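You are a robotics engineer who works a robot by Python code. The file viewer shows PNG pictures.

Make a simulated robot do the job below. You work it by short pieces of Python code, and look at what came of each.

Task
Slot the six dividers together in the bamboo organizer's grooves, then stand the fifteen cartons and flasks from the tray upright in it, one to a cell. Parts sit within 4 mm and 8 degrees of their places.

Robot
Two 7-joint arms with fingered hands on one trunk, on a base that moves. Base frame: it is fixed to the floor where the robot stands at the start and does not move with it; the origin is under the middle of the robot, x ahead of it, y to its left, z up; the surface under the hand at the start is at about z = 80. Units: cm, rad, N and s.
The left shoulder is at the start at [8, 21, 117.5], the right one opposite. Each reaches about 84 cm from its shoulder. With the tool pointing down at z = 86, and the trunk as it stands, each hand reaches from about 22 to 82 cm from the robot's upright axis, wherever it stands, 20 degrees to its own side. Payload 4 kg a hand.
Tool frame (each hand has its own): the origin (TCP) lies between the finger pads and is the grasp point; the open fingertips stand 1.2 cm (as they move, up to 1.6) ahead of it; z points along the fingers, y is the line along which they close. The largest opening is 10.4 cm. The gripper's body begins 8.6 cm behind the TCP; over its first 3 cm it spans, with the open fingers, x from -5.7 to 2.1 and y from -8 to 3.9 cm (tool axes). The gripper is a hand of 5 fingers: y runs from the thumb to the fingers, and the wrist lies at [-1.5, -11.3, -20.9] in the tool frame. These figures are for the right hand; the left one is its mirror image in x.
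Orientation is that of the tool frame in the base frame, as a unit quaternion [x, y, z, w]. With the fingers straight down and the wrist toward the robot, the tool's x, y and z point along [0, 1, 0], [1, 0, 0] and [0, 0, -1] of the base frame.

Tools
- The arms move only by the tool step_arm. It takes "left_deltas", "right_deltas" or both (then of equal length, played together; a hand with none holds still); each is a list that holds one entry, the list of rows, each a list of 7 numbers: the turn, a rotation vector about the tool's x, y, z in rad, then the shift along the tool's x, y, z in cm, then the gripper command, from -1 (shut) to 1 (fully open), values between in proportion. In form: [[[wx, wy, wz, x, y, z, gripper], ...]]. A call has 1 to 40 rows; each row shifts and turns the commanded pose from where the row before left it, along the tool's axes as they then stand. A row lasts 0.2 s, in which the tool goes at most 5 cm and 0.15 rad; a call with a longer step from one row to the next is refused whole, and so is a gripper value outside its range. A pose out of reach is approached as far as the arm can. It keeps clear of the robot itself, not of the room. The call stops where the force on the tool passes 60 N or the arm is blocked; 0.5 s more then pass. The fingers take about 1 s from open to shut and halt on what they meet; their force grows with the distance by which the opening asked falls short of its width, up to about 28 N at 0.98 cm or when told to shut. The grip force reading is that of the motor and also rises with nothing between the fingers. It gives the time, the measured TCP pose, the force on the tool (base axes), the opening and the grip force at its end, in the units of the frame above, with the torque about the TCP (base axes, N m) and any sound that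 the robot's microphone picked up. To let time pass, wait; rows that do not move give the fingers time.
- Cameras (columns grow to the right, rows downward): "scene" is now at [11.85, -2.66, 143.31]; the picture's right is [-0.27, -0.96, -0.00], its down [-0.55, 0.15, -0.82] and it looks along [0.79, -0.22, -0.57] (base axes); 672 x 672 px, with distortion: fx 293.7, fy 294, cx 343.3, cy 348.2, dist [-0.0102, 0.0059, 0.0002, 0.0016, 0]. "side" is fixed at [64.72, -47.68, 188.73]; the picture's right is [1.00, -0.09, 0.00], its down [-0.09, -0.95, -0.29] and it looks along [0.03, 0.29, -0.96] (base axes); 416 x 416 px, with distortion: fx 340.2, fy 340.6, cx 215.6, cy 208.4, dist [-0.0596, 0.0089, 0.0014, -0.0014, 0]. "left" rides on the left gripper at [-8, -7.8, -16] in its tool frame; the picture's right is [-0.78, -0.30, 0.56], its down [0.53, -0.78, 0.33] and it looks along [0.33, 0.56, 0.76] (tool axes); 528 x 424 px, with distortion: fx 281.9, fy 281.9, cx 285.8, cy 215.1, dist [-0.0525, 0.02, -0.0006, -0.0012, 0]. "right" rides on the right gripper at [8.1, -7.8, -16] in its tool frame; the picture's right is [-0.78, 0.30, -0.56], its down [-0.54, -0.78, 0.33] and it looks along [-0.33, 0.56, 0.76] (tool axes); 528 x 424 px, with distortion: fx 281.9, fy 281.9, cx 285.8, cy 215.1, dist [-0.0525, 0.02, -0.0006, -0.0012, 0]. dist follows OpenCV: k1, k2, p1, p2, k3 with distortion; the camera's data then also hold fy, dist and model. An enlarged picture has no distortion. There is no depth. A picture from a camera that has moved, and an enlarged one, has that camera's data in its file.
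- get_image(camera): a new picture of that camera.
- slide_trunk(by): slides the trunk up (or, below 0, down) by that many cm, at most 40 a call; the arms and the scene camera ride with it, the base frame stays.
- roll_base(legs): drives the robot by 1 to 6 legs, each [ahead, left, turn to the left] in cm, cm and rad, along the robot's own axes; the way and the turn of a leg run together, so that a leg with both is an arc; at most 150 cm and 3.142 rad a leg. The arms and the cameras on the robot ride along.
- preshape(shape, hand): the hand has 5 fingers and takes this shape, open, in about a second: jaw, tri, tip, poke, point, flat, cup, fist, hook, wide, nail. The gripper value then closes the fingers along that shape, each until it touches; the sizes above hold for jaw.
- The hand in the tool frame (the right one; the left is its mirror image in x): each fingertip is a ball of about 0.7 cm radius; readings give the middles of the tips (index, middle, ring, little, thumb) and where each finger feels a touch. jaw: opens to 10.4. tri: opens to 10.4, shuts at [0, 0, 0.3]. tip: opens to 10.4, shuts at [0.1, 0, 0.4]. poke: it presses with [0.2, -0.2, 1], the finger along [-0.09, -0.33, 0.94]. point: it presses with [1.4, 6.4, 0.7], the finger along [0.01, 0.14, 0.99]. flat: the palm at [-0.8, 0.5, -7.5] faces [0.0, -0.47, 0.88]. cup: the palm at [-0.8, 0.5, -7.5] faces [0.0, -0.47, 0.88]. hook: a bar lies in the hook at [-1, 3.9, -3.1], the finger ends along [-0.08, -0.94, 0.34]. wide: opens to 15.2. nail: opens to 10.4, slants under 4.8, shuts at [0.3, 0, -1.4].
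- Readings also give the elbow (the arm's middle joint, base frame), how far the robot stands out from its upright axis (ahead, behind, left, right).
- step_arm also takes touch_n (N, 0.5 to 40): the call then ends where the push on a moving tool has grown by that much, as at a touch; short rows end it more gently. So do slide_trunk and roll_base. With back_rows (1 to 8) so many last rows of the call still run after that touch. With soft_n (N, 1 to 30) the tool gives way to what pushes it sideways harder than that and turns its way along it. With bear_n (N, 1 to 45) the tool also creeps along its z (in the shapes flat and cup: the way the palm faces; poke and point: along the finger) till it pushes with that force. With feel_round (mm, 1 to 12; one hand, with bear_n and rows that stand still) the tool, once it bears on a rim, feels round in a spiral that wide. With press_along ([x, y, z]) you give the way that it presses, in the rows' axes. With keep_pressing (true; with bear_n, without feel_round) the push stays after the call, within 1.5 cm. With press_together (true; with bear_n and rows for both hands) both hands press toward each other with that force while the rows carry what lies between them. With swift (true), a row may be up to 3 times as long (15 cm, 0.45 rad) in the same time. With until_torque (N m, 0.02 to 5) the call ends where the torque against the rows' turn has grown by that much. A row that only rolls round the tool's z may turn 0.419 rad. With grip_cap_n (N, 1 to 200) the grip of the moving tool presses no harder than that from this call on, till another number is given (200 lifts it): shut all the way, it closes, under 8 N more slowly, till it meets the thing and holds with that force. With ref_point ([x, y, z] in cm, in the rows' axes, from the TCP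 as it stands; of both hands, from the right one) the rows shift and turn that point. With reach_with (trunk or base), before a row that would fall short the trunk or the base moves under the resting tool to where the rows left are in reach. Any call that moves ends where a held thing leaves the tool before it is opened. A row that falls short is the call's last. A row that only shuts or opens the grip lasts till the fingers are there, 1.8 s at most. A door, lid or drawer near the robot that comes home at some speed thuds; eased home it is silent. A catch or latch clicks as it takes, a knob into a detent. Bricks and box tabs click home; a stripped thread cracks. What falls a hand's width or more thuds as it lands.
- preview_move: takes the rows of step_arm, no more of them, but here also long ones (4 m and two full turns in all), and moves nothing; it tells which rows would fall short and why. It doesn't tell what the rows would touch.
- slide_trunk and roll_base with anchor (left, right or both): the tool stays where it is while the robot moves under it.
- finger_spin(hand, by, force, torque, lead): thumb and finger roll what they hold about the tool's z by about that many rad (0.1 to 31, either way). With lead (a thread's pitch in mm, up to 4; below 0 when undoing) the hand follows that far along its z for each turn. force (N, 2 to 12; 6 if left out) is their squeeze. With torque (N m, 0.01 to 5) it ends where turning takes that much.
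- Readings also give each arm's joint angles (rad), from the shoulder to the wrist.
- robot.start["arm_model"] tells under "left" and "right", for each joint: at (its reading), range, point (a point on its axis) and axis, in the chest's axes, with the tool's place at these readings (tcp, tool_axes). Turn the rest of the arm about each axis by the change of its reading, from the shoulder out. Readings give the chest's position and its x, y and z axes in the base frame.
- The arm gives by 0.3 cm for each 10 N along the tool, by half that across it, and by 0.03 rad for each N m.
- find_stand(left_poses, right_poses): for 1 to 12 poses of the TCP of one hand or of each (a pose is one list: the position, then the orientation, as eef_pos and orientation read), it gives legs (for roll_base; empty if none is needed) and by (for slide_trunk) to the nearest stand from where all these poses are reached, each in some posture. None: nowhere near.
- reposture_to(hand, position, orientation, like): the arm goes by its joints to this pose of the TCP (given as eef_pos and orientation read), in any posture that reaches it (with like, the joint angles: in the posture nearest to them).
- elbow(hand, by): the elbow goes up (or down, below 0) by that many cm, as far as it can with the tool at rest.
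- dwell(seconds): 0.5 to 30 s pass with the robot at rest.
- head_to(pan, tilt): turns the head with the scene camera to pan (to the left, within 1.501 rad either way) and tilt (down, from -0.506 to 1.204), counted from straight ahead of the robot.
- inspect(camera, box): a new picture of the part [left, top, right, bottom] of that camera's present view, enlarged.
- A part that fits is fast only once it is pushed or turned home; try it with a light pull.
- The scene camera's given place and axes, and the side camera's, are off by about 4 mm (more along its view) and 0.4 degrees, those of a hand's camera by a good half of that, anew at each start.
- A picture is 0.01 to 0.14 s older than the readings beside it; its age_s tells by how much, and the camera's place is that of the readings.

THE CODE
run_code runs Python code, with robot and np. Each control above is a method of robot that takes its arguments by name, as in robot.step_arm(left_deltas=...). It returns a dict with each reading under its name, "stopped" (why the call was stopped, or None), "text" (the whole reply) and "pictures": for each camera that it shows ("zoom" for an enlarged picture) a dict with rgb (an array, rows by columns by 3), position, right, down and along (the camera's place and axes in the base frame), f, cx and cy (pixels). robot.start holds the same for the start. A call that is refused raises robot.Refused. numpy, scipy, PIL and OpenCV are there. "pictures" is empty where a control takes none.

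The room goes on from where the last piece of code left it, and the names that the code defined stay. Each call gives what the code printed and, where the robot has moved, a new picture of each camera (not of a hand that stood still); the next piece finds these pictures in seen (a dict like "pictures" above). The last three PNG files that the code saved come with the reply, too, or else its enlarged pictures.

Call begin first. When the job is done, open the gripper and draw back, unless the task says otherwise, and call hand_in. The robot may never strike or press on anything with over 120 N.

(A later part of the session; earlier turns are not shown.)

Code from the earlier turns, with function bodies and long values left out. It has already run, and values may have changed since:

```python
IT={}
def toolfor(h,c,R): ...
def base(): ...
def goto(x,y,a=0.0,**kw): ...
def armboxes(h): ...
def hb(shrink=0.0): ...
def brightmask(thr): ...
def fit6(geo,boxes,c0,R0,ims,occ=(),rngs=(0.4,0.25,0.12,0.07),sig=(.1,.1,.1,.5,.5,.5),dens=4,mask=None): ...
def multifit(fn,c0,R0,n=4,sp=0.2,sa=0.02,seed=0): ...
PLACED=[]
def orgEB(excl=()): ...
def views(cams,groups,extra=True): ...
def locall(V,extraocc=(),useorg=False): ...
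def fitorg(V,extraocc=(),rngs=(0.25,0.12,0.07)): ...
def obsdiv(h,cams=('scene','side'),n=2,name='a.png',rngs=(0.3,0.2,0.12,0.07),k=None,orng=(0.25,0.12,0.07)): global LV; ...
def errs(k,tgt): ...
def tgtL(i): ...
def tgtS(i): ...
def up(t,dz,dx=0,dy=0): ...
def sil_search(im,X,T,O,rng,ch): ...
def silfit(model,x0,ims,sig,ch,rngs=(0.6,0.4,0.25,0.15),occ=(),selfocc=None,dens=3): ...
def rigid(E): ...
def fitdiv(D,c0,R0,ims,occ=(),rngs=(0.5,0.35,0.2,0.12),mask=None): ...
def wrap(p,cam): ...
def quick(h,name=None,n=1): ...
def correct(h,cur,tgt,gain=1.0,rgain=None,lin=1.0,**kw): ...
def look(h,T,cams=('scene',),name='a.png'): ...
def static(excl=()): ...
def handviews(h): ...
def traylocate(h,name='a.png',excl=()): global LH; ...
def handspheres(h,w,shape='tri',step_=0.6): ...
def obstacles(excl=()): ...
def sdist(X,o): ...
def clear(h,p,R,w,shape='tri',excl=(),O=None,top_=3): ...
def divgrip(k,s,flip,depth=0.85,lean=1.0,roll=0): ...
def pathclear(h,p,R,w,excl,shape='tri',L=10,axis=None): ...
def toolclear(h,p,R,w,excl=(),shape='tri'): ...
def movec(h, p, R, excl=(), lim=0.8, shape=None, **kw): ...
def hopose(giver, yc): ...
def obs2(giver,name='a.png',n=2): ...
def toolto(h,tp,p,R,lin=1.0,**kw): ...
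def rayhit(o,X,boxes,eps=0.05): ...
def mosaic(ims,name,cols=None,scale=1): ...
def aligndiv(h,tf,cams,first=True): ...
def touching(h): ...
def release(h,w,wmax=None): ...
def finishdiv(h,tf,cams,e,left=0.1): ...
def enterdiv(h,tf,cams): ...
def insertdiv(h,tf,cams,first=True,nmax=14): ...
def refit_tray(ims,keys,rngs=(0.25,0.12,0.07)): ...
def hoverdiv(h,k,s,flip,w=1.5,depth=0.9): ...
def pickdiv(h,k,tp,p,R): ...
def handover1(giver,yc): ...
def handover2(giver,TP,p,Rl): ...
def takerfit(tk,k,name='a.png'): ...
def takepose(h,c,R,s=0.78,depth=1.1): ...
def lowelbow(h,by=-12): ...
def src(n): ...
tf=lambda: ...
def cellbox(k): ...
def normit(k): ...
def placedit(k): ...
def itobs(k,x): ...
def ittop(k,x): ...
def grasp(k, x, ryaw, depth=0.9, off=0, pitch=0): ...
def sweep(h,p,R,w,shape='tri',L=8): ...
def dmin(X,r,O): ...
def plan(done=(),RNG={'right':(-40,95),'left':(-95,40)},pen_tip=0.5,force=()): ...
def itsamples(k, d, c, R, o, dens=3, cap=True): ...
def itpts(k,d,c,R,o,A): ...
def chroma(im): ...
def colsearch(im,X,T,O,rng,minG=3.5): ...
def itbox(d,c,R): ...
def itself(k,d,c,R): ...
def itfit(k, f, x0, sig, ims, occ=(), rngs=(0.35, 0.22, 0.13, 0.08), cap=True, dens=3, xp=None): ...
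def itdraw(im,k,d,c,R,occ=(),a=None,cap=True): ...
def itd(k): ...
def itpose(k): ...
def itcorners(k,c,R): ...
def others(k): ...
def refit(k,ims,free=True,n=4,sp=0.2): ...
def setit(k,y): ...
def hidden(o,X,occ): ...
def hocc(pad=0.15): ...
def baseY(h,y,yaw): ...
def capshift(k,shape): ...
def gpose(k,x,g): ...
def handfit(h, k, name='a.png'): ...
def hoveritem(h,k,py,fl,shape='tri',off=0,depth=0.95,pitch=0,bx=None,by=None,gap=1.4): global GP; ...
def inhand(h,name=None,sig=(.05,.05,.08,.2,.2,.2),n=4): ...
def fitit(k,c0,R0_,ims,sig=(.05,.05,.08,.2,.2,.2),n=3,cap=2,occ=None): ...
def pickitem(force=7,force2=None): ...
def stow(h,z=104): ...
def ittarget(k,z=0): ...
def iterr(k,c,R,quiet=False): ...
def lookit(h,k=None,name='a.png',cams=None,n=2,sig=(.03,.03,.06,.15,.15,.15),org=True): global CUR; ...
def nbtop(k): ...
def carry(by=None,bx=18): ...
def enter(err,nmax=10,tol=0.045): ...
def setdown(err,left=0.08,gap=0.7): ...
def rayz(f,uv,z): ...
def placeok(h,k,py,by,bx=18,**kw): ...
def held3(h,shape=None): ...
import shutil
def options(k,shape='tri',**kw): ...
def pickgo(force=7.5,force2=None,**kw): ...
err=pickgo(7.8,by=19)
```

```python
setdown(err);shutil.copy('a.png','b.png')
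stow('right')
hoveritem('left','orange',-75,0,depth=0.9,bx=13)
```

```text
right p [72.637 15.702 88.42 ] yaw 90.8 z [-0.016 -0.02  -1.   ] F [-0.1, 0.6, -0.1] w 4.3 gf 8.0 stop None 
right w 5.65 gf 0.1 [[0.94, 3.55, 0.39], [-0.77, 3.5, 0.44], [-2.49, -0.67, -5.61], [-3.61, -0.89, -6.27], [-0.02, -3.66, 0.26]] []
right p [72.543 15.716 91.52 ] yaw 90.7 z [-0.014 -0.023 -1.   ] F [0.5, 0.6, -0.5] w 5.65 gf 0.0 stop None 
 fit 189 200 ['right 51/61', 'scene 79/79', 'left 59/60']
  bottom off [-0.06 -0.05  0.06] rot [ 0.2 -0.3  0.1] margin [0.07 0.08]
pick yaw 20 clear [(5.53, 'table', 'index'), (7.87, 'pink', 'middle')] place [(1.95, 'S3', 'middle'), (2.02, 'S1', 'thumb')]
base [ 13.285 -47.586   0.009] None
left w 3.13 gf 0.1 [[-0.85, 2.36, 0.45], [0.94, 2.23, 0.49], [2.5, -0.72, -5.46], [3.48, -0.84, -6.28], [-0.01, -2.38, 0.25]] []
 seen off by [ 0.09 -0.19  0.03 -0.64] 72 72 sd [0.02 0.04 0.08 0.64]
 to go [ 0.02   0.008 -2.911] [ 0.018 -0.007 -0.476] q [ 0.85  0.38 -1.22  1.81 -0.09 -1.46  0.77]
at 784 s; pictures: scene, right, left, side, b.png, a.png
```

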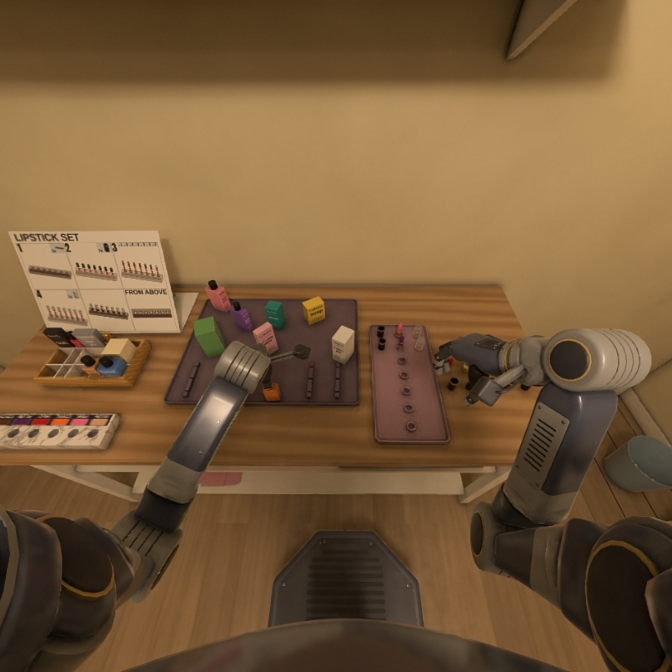

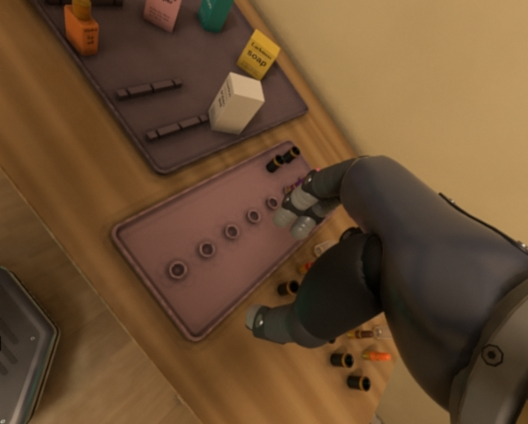

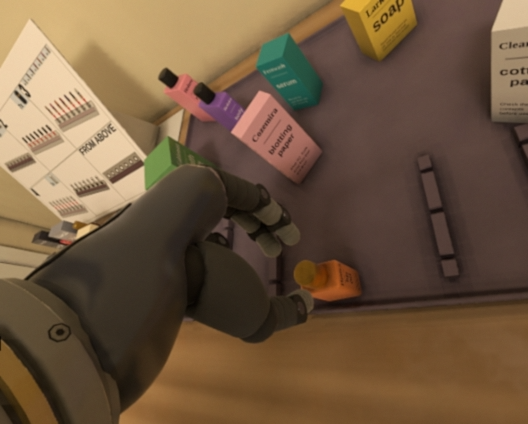

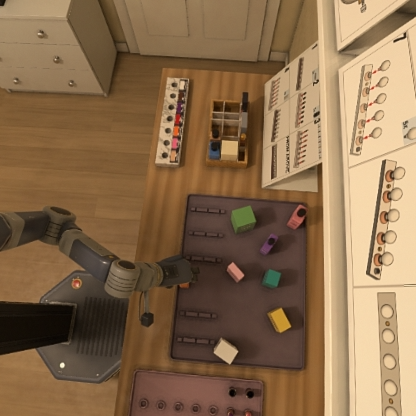

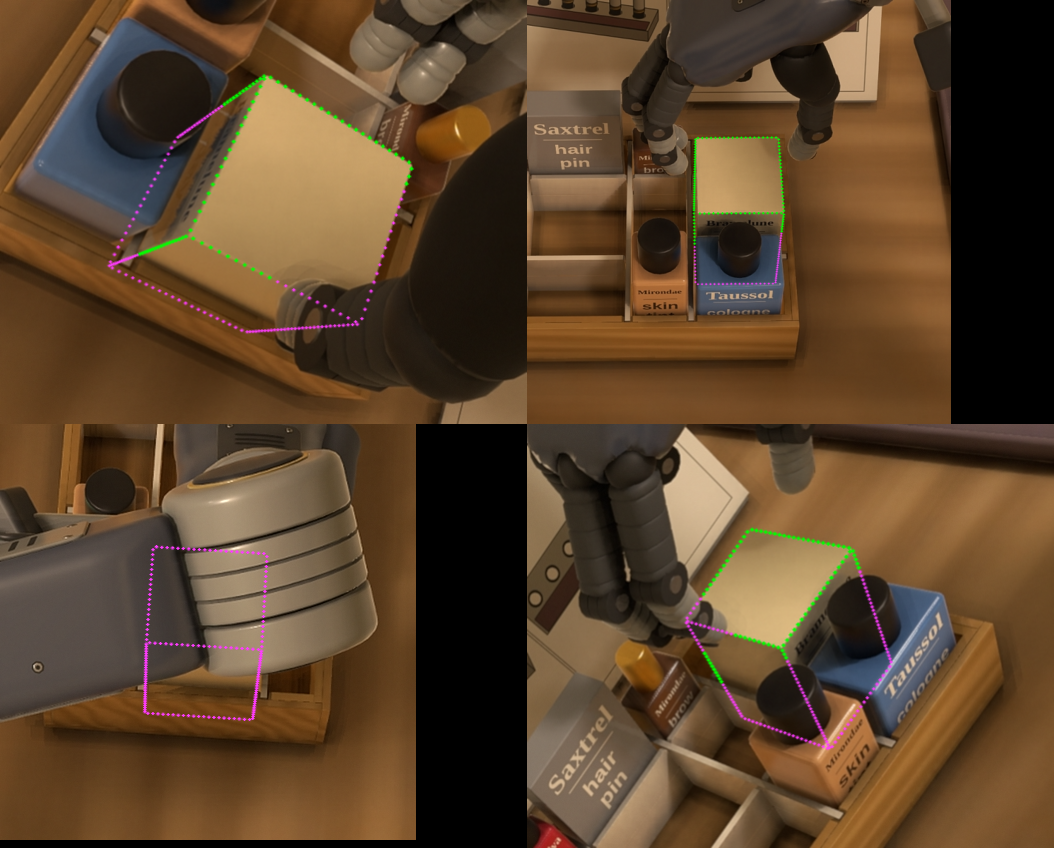

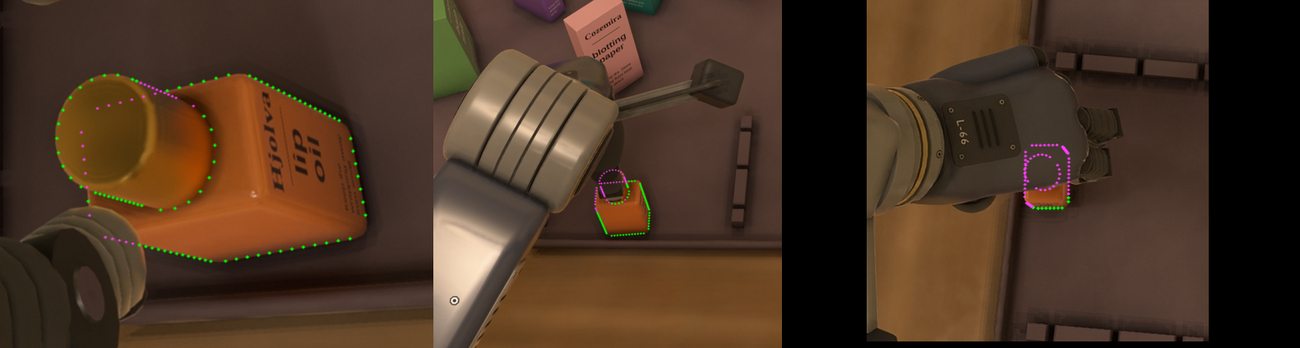

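```python
err=pickgo(7.8,by=25)
```

```text
left p [ 61.92  -28.044  87.47 ] yaw 19.6 z [-0.001 -0.002 -1.   ] F [0.5, 0.1, -0.1] w 3.13 gf 0.1 stop None 
left w 1.16 gf 7.9 [[-0.94, 1.12, 0.38], [0.84, 1.35, 0.4], [2.44, -0.62, -6.36], [3.65, -0.68, -6.87], [-0.01, -1.44, 0.31]] [('left_touch', [[-0.56, 0.69, 0.39], [0.6, 0.95, 0.42], None, None, [0.1, -0.87, 0.23]])]
left p [ 61.961 -27.986  90.09 ] yaw 19.6 z [-0.002  0.001 -1.   ] F [0.8, -0.7, 0.5] w 1.2 gf 8.0 stop None 
left w 1.2 gf 8.0 [[-0.94, 1.12, 0.38], [0.84, 1.35, 0.4], [2.49, -0.46, -6.55], [3.74, -0.58, -7.1], [-0.12, -1.53, 0.31]] [('left_touch', [[-0.54, 0.75, 0.38], [0.61, 0.93, 0.39], None, None, [-0.02, -0.84, 0.33]])]
 in hand [-0.08  0.11  6.65] slip [-0.08 -0.01  0.  ] [-0.7 -1.6  0.7] 47 51 gf 8.0
base [18.384 26.292 -0.004] None
left w 1.2 gf 7.4 [[-0.94, 1.12, 0.38], [0.94, 1.29, 0.37], [2.55, -0.45, -6.62], [3.74, -0.58, -7.1], [0.02, -1.52, 0.3]] [('left_touch', [[-0.47, 0.75, 0.39], [0.7, 0.87, 0.36], None, None, [0.04, -0.9, 0.35]])]
 in hand [-0.04 -0.1   6.63] slip [ 0.04 -0.2  -0.02] [ 1.7 -0.2  0.5] 46 47 gf 7.4
q [ 0.56  0.72 -1.12  1.5   1.04 -1.26 -0.68]
organizer at [71.933 24.351  0.662] moved [ 0.011 -0.002  0.083] 934 1329
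 slip [0.06 0.06 0.15] [ 0.1 -0.1 -1.5] 129 172 ['left 41/44', 'scene 33/45', 'side 14/30', 'right 41/53'] sd [0.3 0.3 0.5]
  bottom off [ 0.16 -0.1   4.68] rot [-0.3  0.2  1.5] margin [-0.07 -0.02]
 slip [0.   0.01 0.05] [ 0.2 -0.1  0.2] 142 178 ['left 40/48', 'scene 46/48', 'side 15/29', 'right 41/50'] sd [0.2 0.3 0.5]
  bottom off [-0.11 -0.04  3.92] rot [ 0.   0.3 -0.5] margin [0.01 0.07]
 slip [ 0.01  0.01 -0.01] [-0.2  0.3  2.7] 146 182 ['left 47/48', 'scene 42/51', 'side 17/31', 'right 40/50'] sd [0.2 0.3 0.6]
  bottom off [0.08 0.03 3.99] rot [ 0.  -0.6 -2.7] margin [-0.01  0.02]
 slip [ 0.02 -0.03 -0.04] [-0.1  0.3 -1.3] 144 187 ['left 40/48', 'scene 42/51', 'side 20/33', 'right 42/54'] sd [0.2 0.3 0.5]
  bottom off [0.02 0.03 3.97] rot [-0.  -0.2  1.3] margin [0.08 0.05]
 slip [ 0.02 -0.01 -0.03] [-0.   0.3  0.3] 109 142 ['left 32/37', 'scene 31/46', 'side 16/23', 'right 30/34'] sd [0.3 0.5 0.7]
  bottom off [ 0.03 -0.04  2.88] rot [ 0.2 -0.4  0.1] margin [0.09 0.08]
at 804 s; pictures: scene, right, left, side, a.png
```

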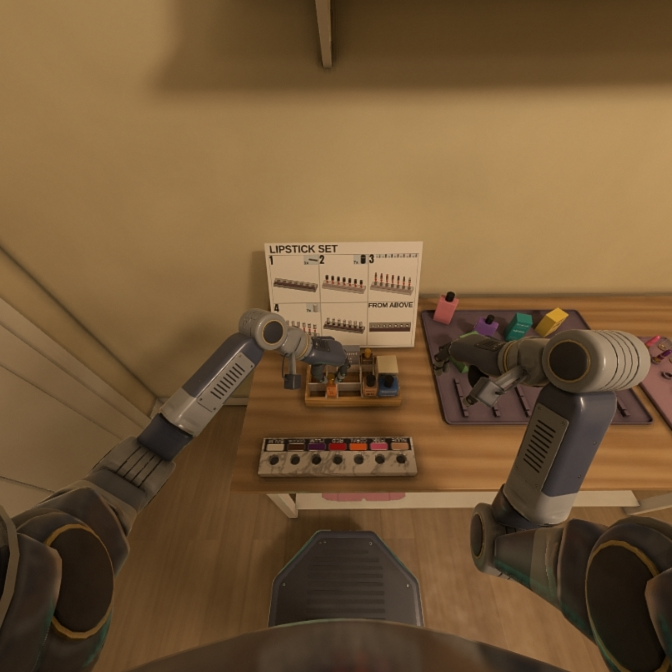

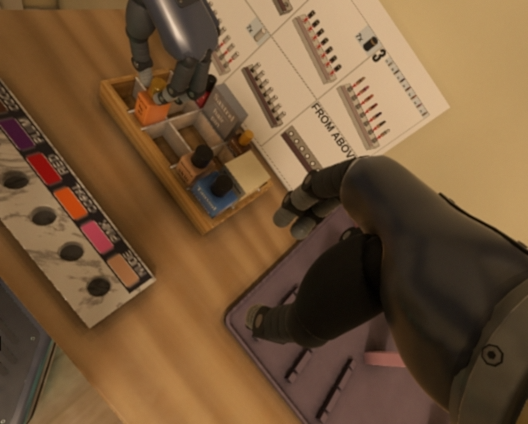

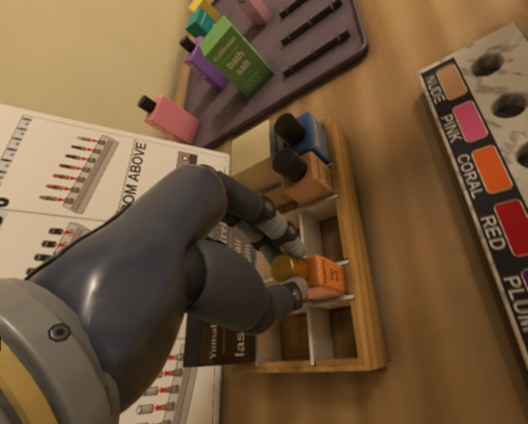

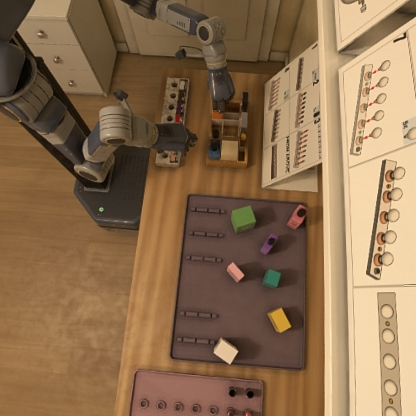

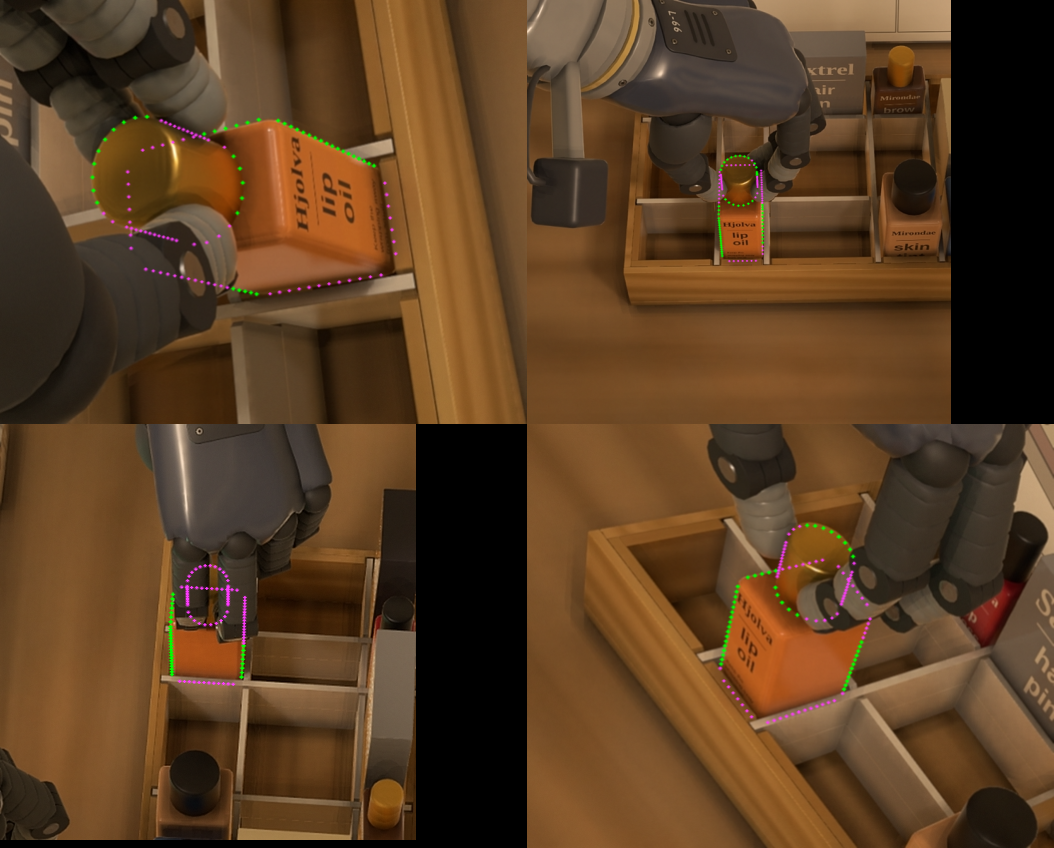

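```python
setdown(err);shutil.copy('a.png','b.png')
stow('left');options('teal');options('yellow')
hoveritem('left','teal',0,0,depth=1.0,bx=20)
```

```text
left p [67.404 29.828 87.62 ] yaw -72.7 z [ 0.029 -0.007 -1.   ] F [0.0, 0.5, 1.7] w 1.09 gf 7.5 stop None 
left w 2.39 gf 0.0 [[-0.85, 1.96, 0.46], [0.94, 2.05, 0.37], [2.47, -0.73, -5.53], [3.62, -0.77, -6.27], [0.07, -2.0, 0.28]] []
left p [67.409 29.747 90.78 ] yaw -72.7 z [ 0.029 -0.007 -1.   ] F [0.3, 0.6, -0.4] w 2.39 gf 0.1 stop None 
 fit 111 150 ['left 32/34', 'scene 39/59', 'side 21/25', 'right 19/31']
  bottom off [ 0.01 -0.06  0.09] rot [-0.4  0.2 -0.4] margin [0.1  0.06]
teal left 0 0 pick yaw -15 (3.78, 'pink', 'thumb') (2.3, 'orangecap', 'index')
teal right 0 0 pick yaw -15 (4.01, 'pink', 'thumb') (2.3, 'orangecap', 'middle')
teal right 90 0 pick yaw 75 (3.1, 'purple', 'index') (-0.35, 'orangecap', 'thumb')
yellow left -90 0 pick yaw -59 (4.35, 'teal', 'thumb') (-1.29, 'tan', 'middle')
yellow left 0 0 pick yaw 31 (4.23, 'teal', 'little') (1.68, 'wall', 'thumb')
yellow right 0 0 pick yaw 31 (5.24, 'table', 'index') (0.91, 'tancap', 'ring')
pick yaw -15 clear [(3.75, 'pink', 'thumb'), (5.58, 'purple', 'little')] place [(2.29, 'orangecap', 'index'), (2.37, 'orange', 'index')]
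base [ 20.223 -37.061  -0.003] None
left w 4.62 gf 0.0 [[-0.88, 3.1, 0.42], [0.95, 3.3, 0.43], [2.47, -0.73, -5.53], [3.62, -0.77, -6.27], [-0.03, -3.23, 0.25]] []
 seen off by [ 0.04 -0.13  0.04 -0.48] 113 121 sd [0.02 0.01 0.05 0.3 ]
 to go [ 0.031 -0.26  -3.015] [-0.222 -0.075 -0.863] q [ 0.3   0.96 -0.93  0.95  0.6  -1.    0.19]
at 821 s; pictures: scene, right, left, side, b.png, a.png
```

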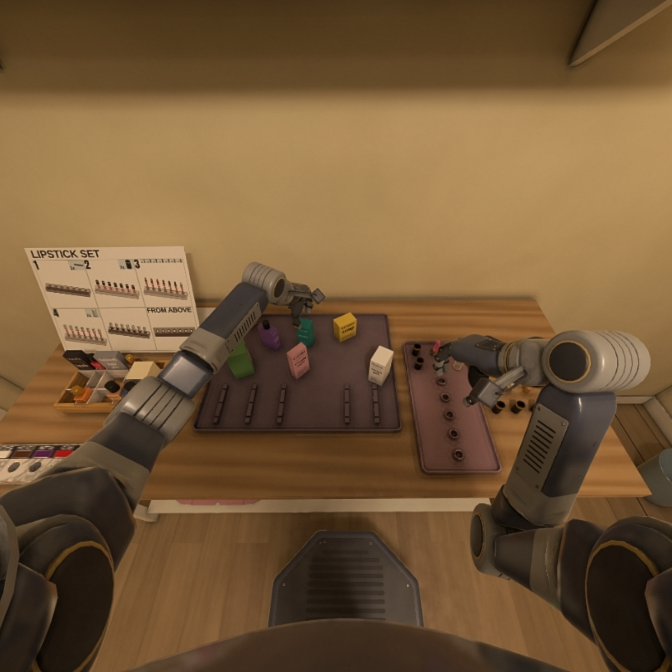

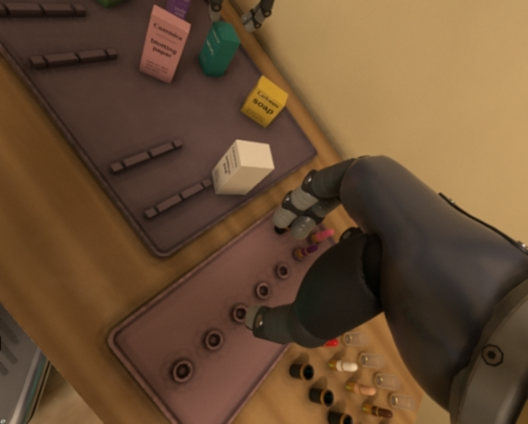

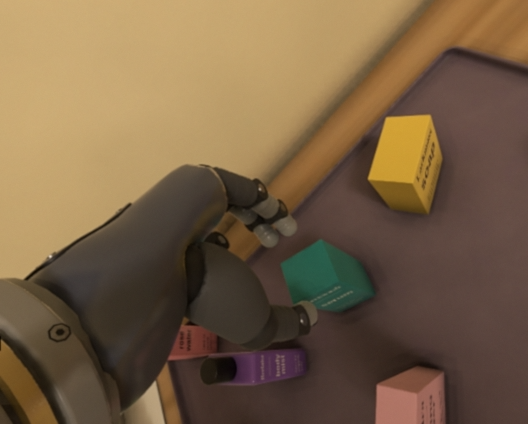

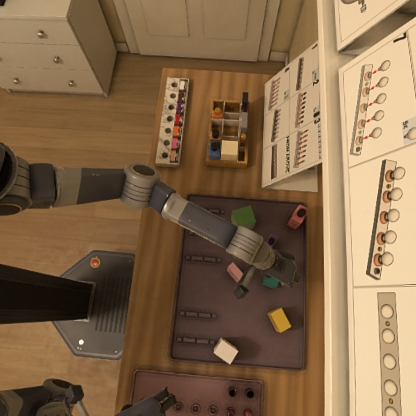

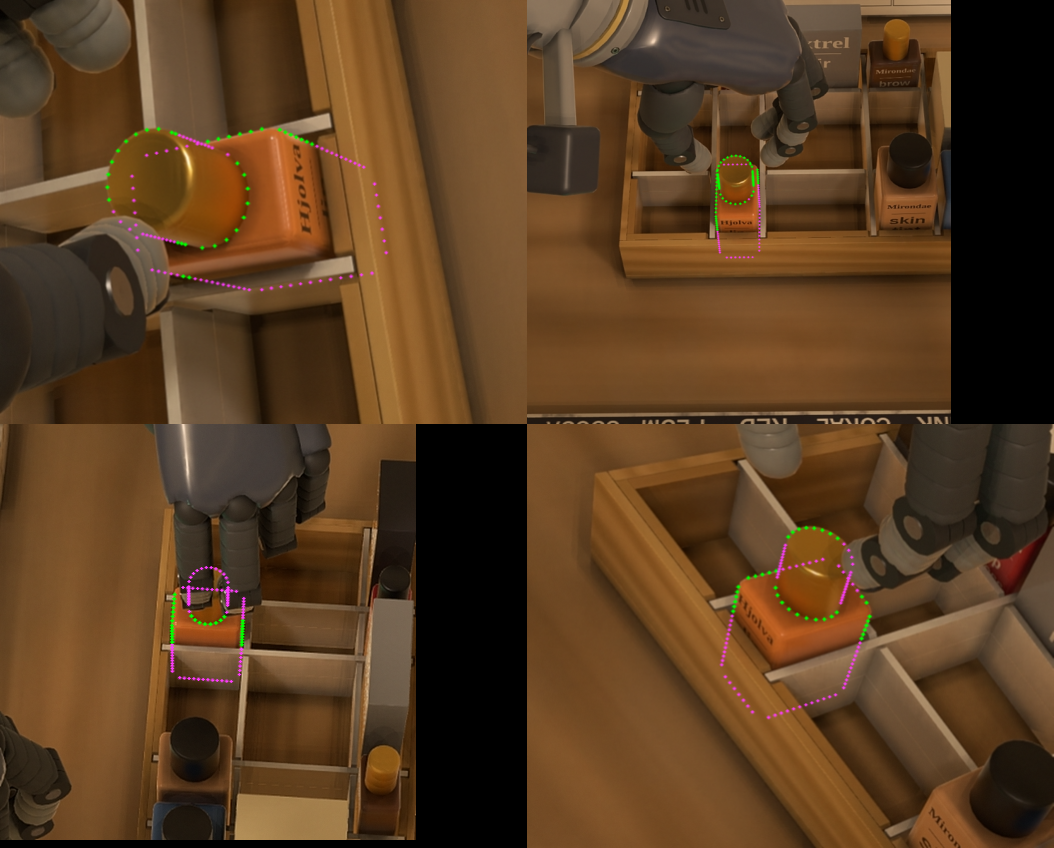

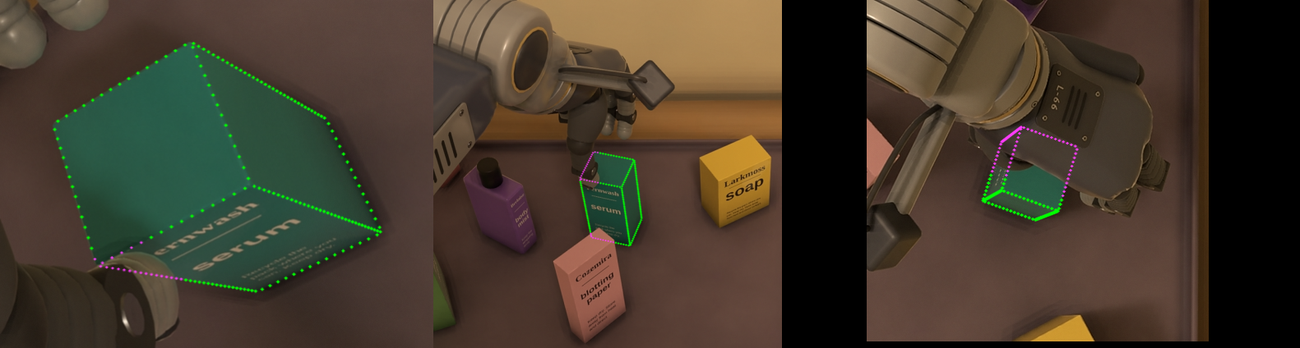

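```python
err=pickgo(7.8,by=20)
```

```text
left p [ 88.173 -25.303  88.45 ] yaw -15.9 z [ 0.007 -0.002 -1.   ] F [-0.1, 1.3, 0.1] w 4.62 gf 0.1 stop None 
left w 3.15 gf 7.4 [[-0.9, 2.14, 0.43], [0.84, 2.36, 0.44], [2.57, -0.66, -6.28], [3.5, -0.73, -6.82], [0.03, -2.37, 0.34]] [('left_touch', [[-0.87, 1.71, 0.4], [0.76, 1.75, 0.4], None, None, [0.08, -1.79, 0.25]])]
left p [ 88.283 -25.233  91.02 ] yaw -15.9 z [ 0.007 -0.005 -1.   ] F [-0.2, -0.3, -0.8] w 3.18 gf 7.5 stop None 
left w 3.18 gf 7.5 [[-0.9, 2.14, 0.43], [0.93, 2.29, 0.35], [2.6, -0.5, -6.61], [3.69, -0.52, -6.95], [0.03, -2.37, 0.34]] [('left_touch', [[-0.93, 1.71, 0.49], [0.92, 1.67, 0.23], None, None, [0.0, -1.81, 0.37]])]
 in hand [ 0.25 -0.17  7.97] slip [ 0.25 -0.17  0.09] [ 0.9  1.6 -0.2] 101 104 gf 7.5
base [18.097 20.372 -0.003] None
left w 3.2 gf 7.5 [[-0.76, 2.25, 0.47], [0.93, 2.29, 0.35], [2.6, -0.5, -6.61], [3.69, -0.52, -6.95], [0.06, -2.42, 0.36]] [('left_touch', [[-0.83, 1.71, 0.4], [0.82, 1.77, 0.39], None, None, [0.0, -1.79, 0.37]])]
 in hand [ 0.12 -0.13  8.  ] slip [-0.13  0.04  0.03] [-0.3 -1.2  2. ] 102 104 gf 7.5
q [ 0.66  0.6  -1.15  1.88  0.18 -1.56  0.68]
 slip [-0.03 -0.01  0.02] [ 0.  -0.2 -0.4] 233 295 ['left 101/102', 'scene 101/103', 'side 31/87'] sd [0.1 0.2 0.2]
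  bottom off [ 0.06 -0.09  8.35] rot [-0.2  0.1  0.4] margin [0.05 0.05]
 slip [0.01 0.03 0.01] [-0.1  0.   0.1] 296 364 ['left 101/107', 'scene 79/86', 'side 46/75', 'right 70/89'] sd [0.1 0.1 0.2]
  bottom off [-0.03 -0.    4.4 ] rot [-0.1 -0.   0.3] margin [0.08 0.15]
 slip [0.02 0.03 0.  ] [-0.1  0.1  0.2] 220 278 ['left 68/74', 'scene 46/60', 'side 38/68', 'right 68/72'] sd [0.2 0.2 0.2]
  bottom off [-0.01 -0.02  2.74] rot [-0.  -0.1 -0.3] margin [0.1  0.12]
at 838 s; pictures: scene, right, left, side, a.png
```

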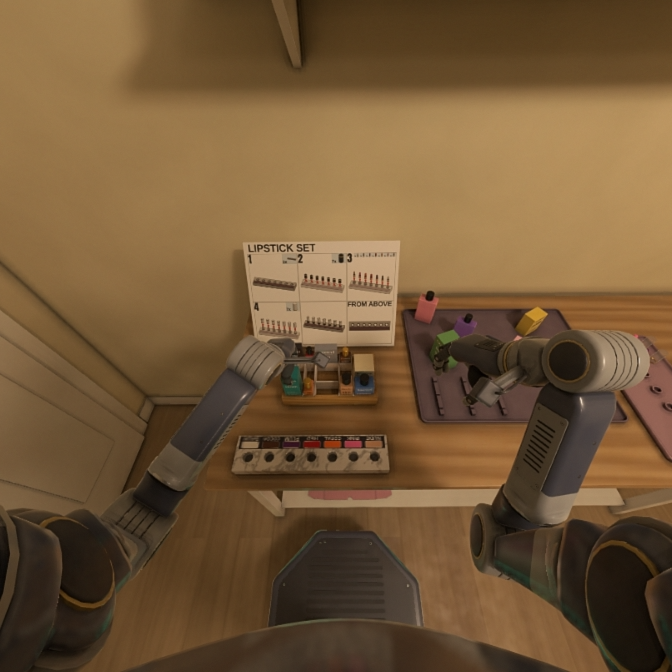

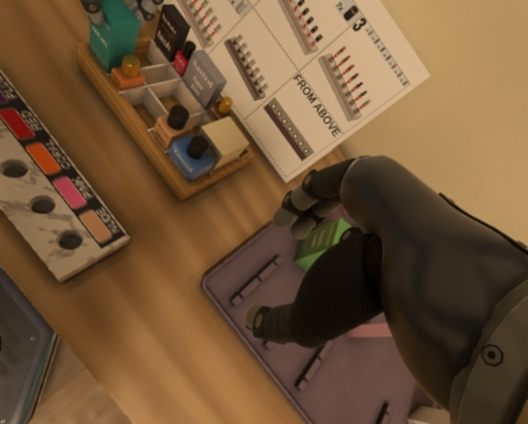

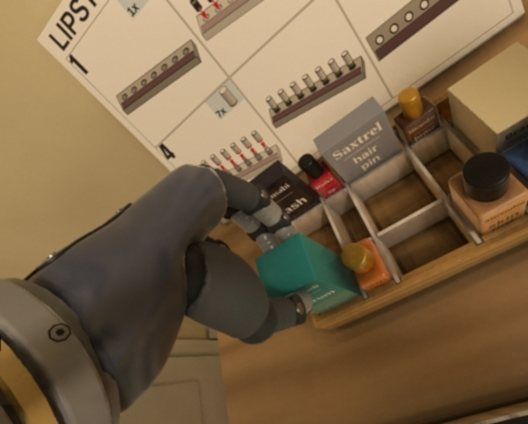

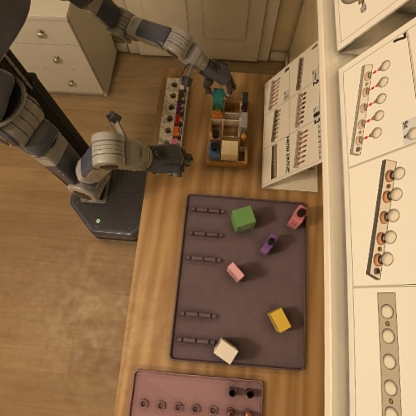

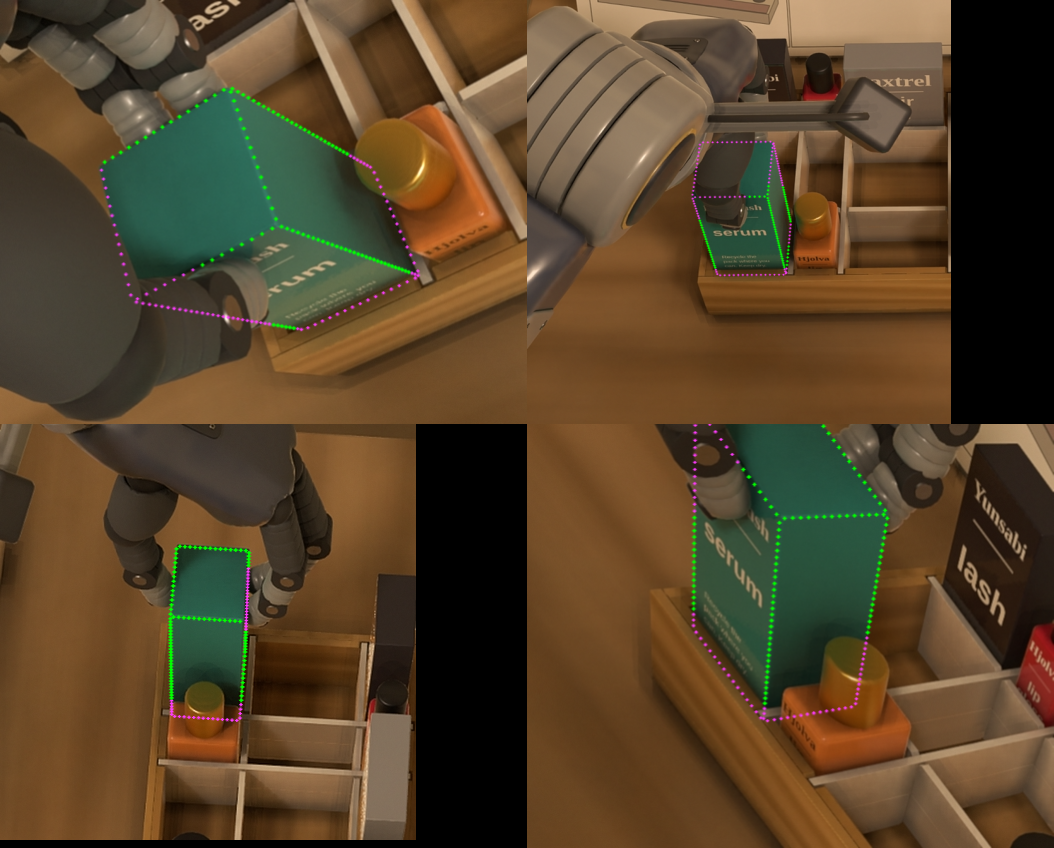

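```python
setdown(err);shutil.copy('a.png','b.png')
stow('left')
hoveritem('left','yellow',0,0,depth=0.95,bx=21)
```

```text
left p [67.628 33.513 88.84 ] yaw 2.1 z [ 0.011 -0.006 -1.   ] F [-0.3, 0.4, 0.3] w 3.2 gf 7.7 stop None 
left w 4.11 gf 0.1 [[-0.88, 2.8, 0.33], [0.96, 2.85, 0.33], [2.53, -0.58, -5.71], [3.69, -0.75, -6.33], [0.04, -2.92, 0.28]] []
left p [67.595 33.527 92.09 ] yaw 2.1 z [ 0.011 -0.006 -1.   ] F [-0.3, 0.1, 0.0] w 4.11 gf 0.1 stop None 
 fit 226 268 ['left 59/66', 'scene 49/59', 'side 60/68', 'right 58/70']
  bottom off [0.02 0.05 0.06] rot [ 0.4 -0.  -0.6] margin [0.08 0.09]
pick yaw 31 clear [(5.24, 'table', 'index'), (9.01, 'backwall', 'index')] place [(1.68, 'wall', 'thumb'), (1.71, 'L2', 'middle')]
base [ 21.182 -58.45   -0.001] None
left w 4.74 gf 0.1 [[-0.91, 3.12, 0.35], [0.9, 3.2, 0.39], [2.54, -0.7, -5.5], [3.71, -0.9, -6.06], [0.03, -3.28, 0.33]] []
 seen off by [ 0.18 -0.08 -0.02 -0.24] 110 114 sd [0.01 0.02 0.05 0.22]
 to go [ 0.052 -0.288 -3.044] [-0.063  0.626  0.126] q [ 0.25  0.97 -0.88  0.81  0.15 -1.16  1.  ]
at 855 s; pictures: scene, right, left, side, b.png, a.png
```

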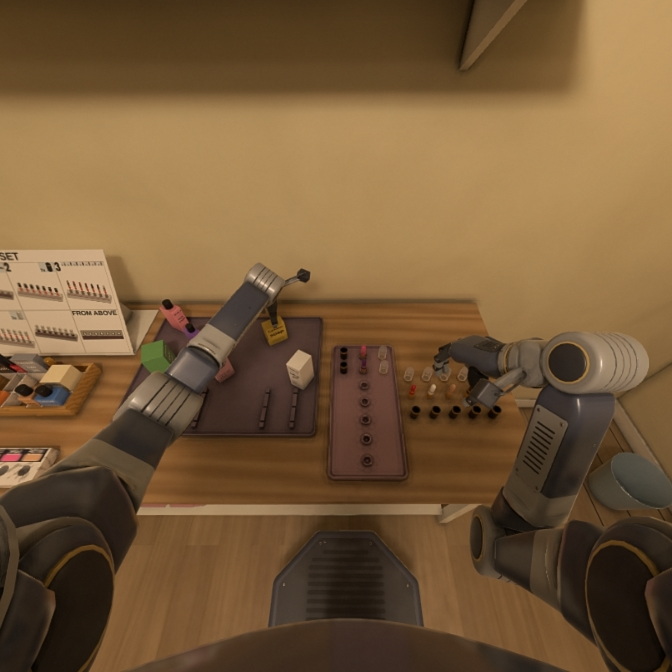

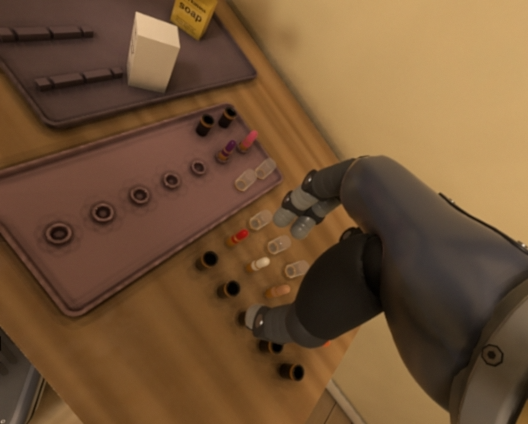

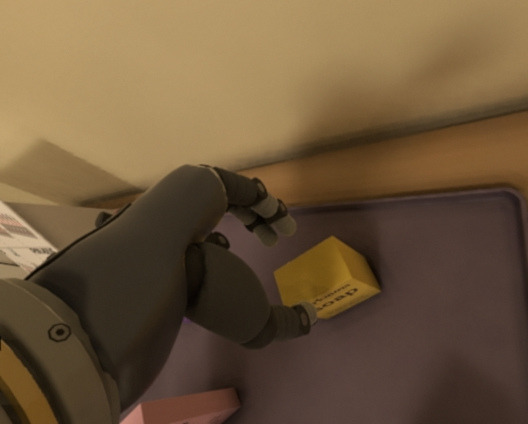

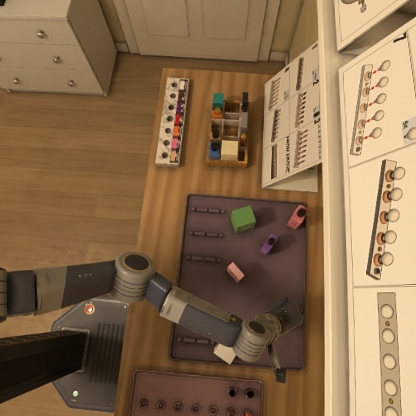

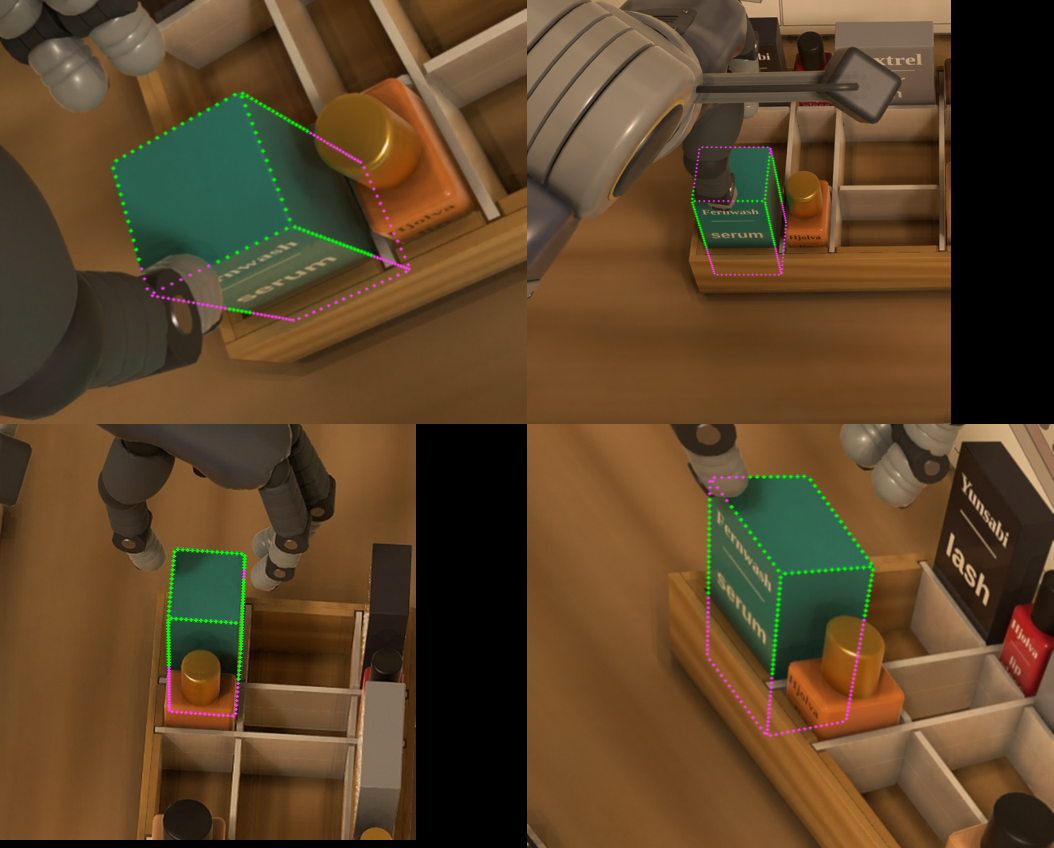

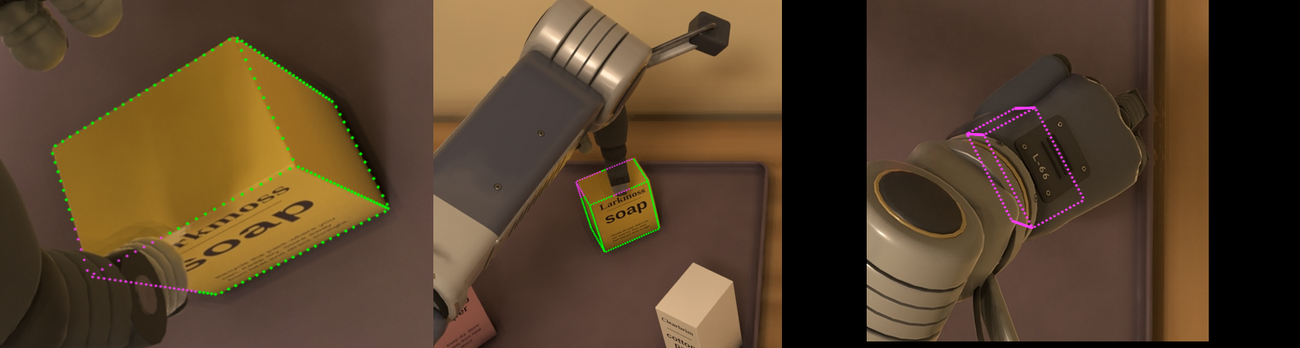

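```python
err=pickgo(7.8,by=14)
```

```text
left p [ 91.094 -36.801  87.06 ] yaw 31.3 z [-0.005  0.002 -1.   ] F [-0.6, -0.6, 0.4] w 4.74 gf 0.2 stop None 
left w 3.13 gf 7.9 [[-0.82, 2.2, 0.38], [0.89, 2.31, 0.41], [2.52, -0.56, -6.49], [3.72, -0.48, -6.98], [-0.04, -2.34, 0.34]] [('left_touch', [[-0.79, 1.81, 0.41], [0.92, 1.87, 0.4], None, None, [0.02, -1.84, 0.3]])]
left p [ 91.21  -36.709  89.58 ] yaw 31.3 z [-0.005  0.002 -1.   ] F [-0.5, -0.7, -0.6] w 3.13 gf 7.7 stop None 
left w 3.13 gf 7.7 [[-0.82, 2.2, 0.38], [0.89, 2.31, 0.41], [2.49, -0.33, -6.63], [3.72, -0.48, -6.98], [-0.04, -2.34, 0.34]] [('left_touch', [[-0.79, 1.84, 0.44], [0.89, 1.8, 0.38], None, None, [0.0, -1.81, 0.29]])]
 in hand [ 0.01 -0.05  6.39] slip [ 0.01 -0.05  0.03] [0.1 0.9 0.2] 92 99 gf 7.7
base [17.935 13.347 -0.001] None
left w 3.01 gf 7.7 [[-0.89, 2.2, 0.35], [0.89, 2.31, 0.41], [2.49, -0.33, -6.63], [3.72, -0.48, -6.98], [-0.04, -2.29, 0.26]] [('left_touch', [[-0.89, 1.67, 0.47], [0.94, 1.79, 0.32], None, None, [-0.01, -1.78, 0.29]])]
 in hand [ 0.05 -0.03  6.4 ] slip [0.04 0.02 0.01] [-0.3  0.4  0.8] 90 99 gf 7.7
q [ 0.6   0.61 -1.11  1.86  0.2  -1.58  0.69]
organizer at [71.926 24.351  0.708] moved [-0.005 -0.025  0.047] 678 966
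 slip [-0.15  0.01  0.08] [-0.2 -1.5 -1. ] 211 281 ['left 74/85', 'scene 79/99', 'side 58/82'] sd [0.2 0.2 0.2]
  bottom off [ 0.07 -0.14 10.27] rot [-1.3  0.   0.9] margin [ 0.02 -0.05]
 slip [0.01 0.04 0.05] [-0.  -0.1  0.1] 206 274 ['left 79/91', 'scene 65/91', 'side 62/77'] sd [0.2 0.2 0.2]
  bottom off [ 0.04 -0.09  9.77] rot [-0.5  0.  -0.2] margin [0.08 0.02]
 slip [-0.    0.04 -0.02] [-0.3  0.1 -0.4] 266 333 ['left 77/95', 'scene 66/80', 'side 55/61', 'right 68/93'] sd [0.1 0.2 0.2]
  bottom off [-0.01 -0.03  5.7 ] rot [ 0.2 -0.3  0.2] margin [0.11 0.08]
 slip [0.   0.01 0.05] [0.2 0.  1.7] 243 313 ['left 79/86', 'scene 59/75', 'side 44/55', 'right 61/95'] sd [0.2 0.2 0.2]
  bottom off [0.09 0.14 4.13] rot [ 0.1 -0.1 -1.5] margin [-0.03 -0.07]
 slip [-0.17 -0.04 -0.03] [ 0.5 -1.5 -1. ] 249 313 ['left 78/83', 'scene 57/74', 'side 49/56', 'right 65/96'] sd [0.2 0.1 0.2]
  bottom off [-0.12 -0.17  4.06] rot [-1.3  0.4  0.9] margin [-0.03 -0.07]
 slip [-0.   -0.01  0.  ] [ 0.2 -0.  -0.2] 260 304 ['left 78/85', 'scene 60/67', 'side 53/54', 'right 69/96'] sd [0.2 0.2 0.2]
  bottom off [-0.   -0.01  3.98] rot [-0.   0.4  0.4] margin [0.11 0.1 ]
 slip [ 0.04  0.07 -0.01] [-0.7  0.2 -0.2] 191 211 ['left 58/63', 'scene 20/28', 'side 47/51', 'right 66/69'] sd [0.2 0.2 0.2]
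  bottom off [ 0.05 -0.04  2.85] rot [ 0.3 -0.7  0.4] margin [0.06 0.07]
at 876 s; pictures: scene, right, left, side, a.png
```

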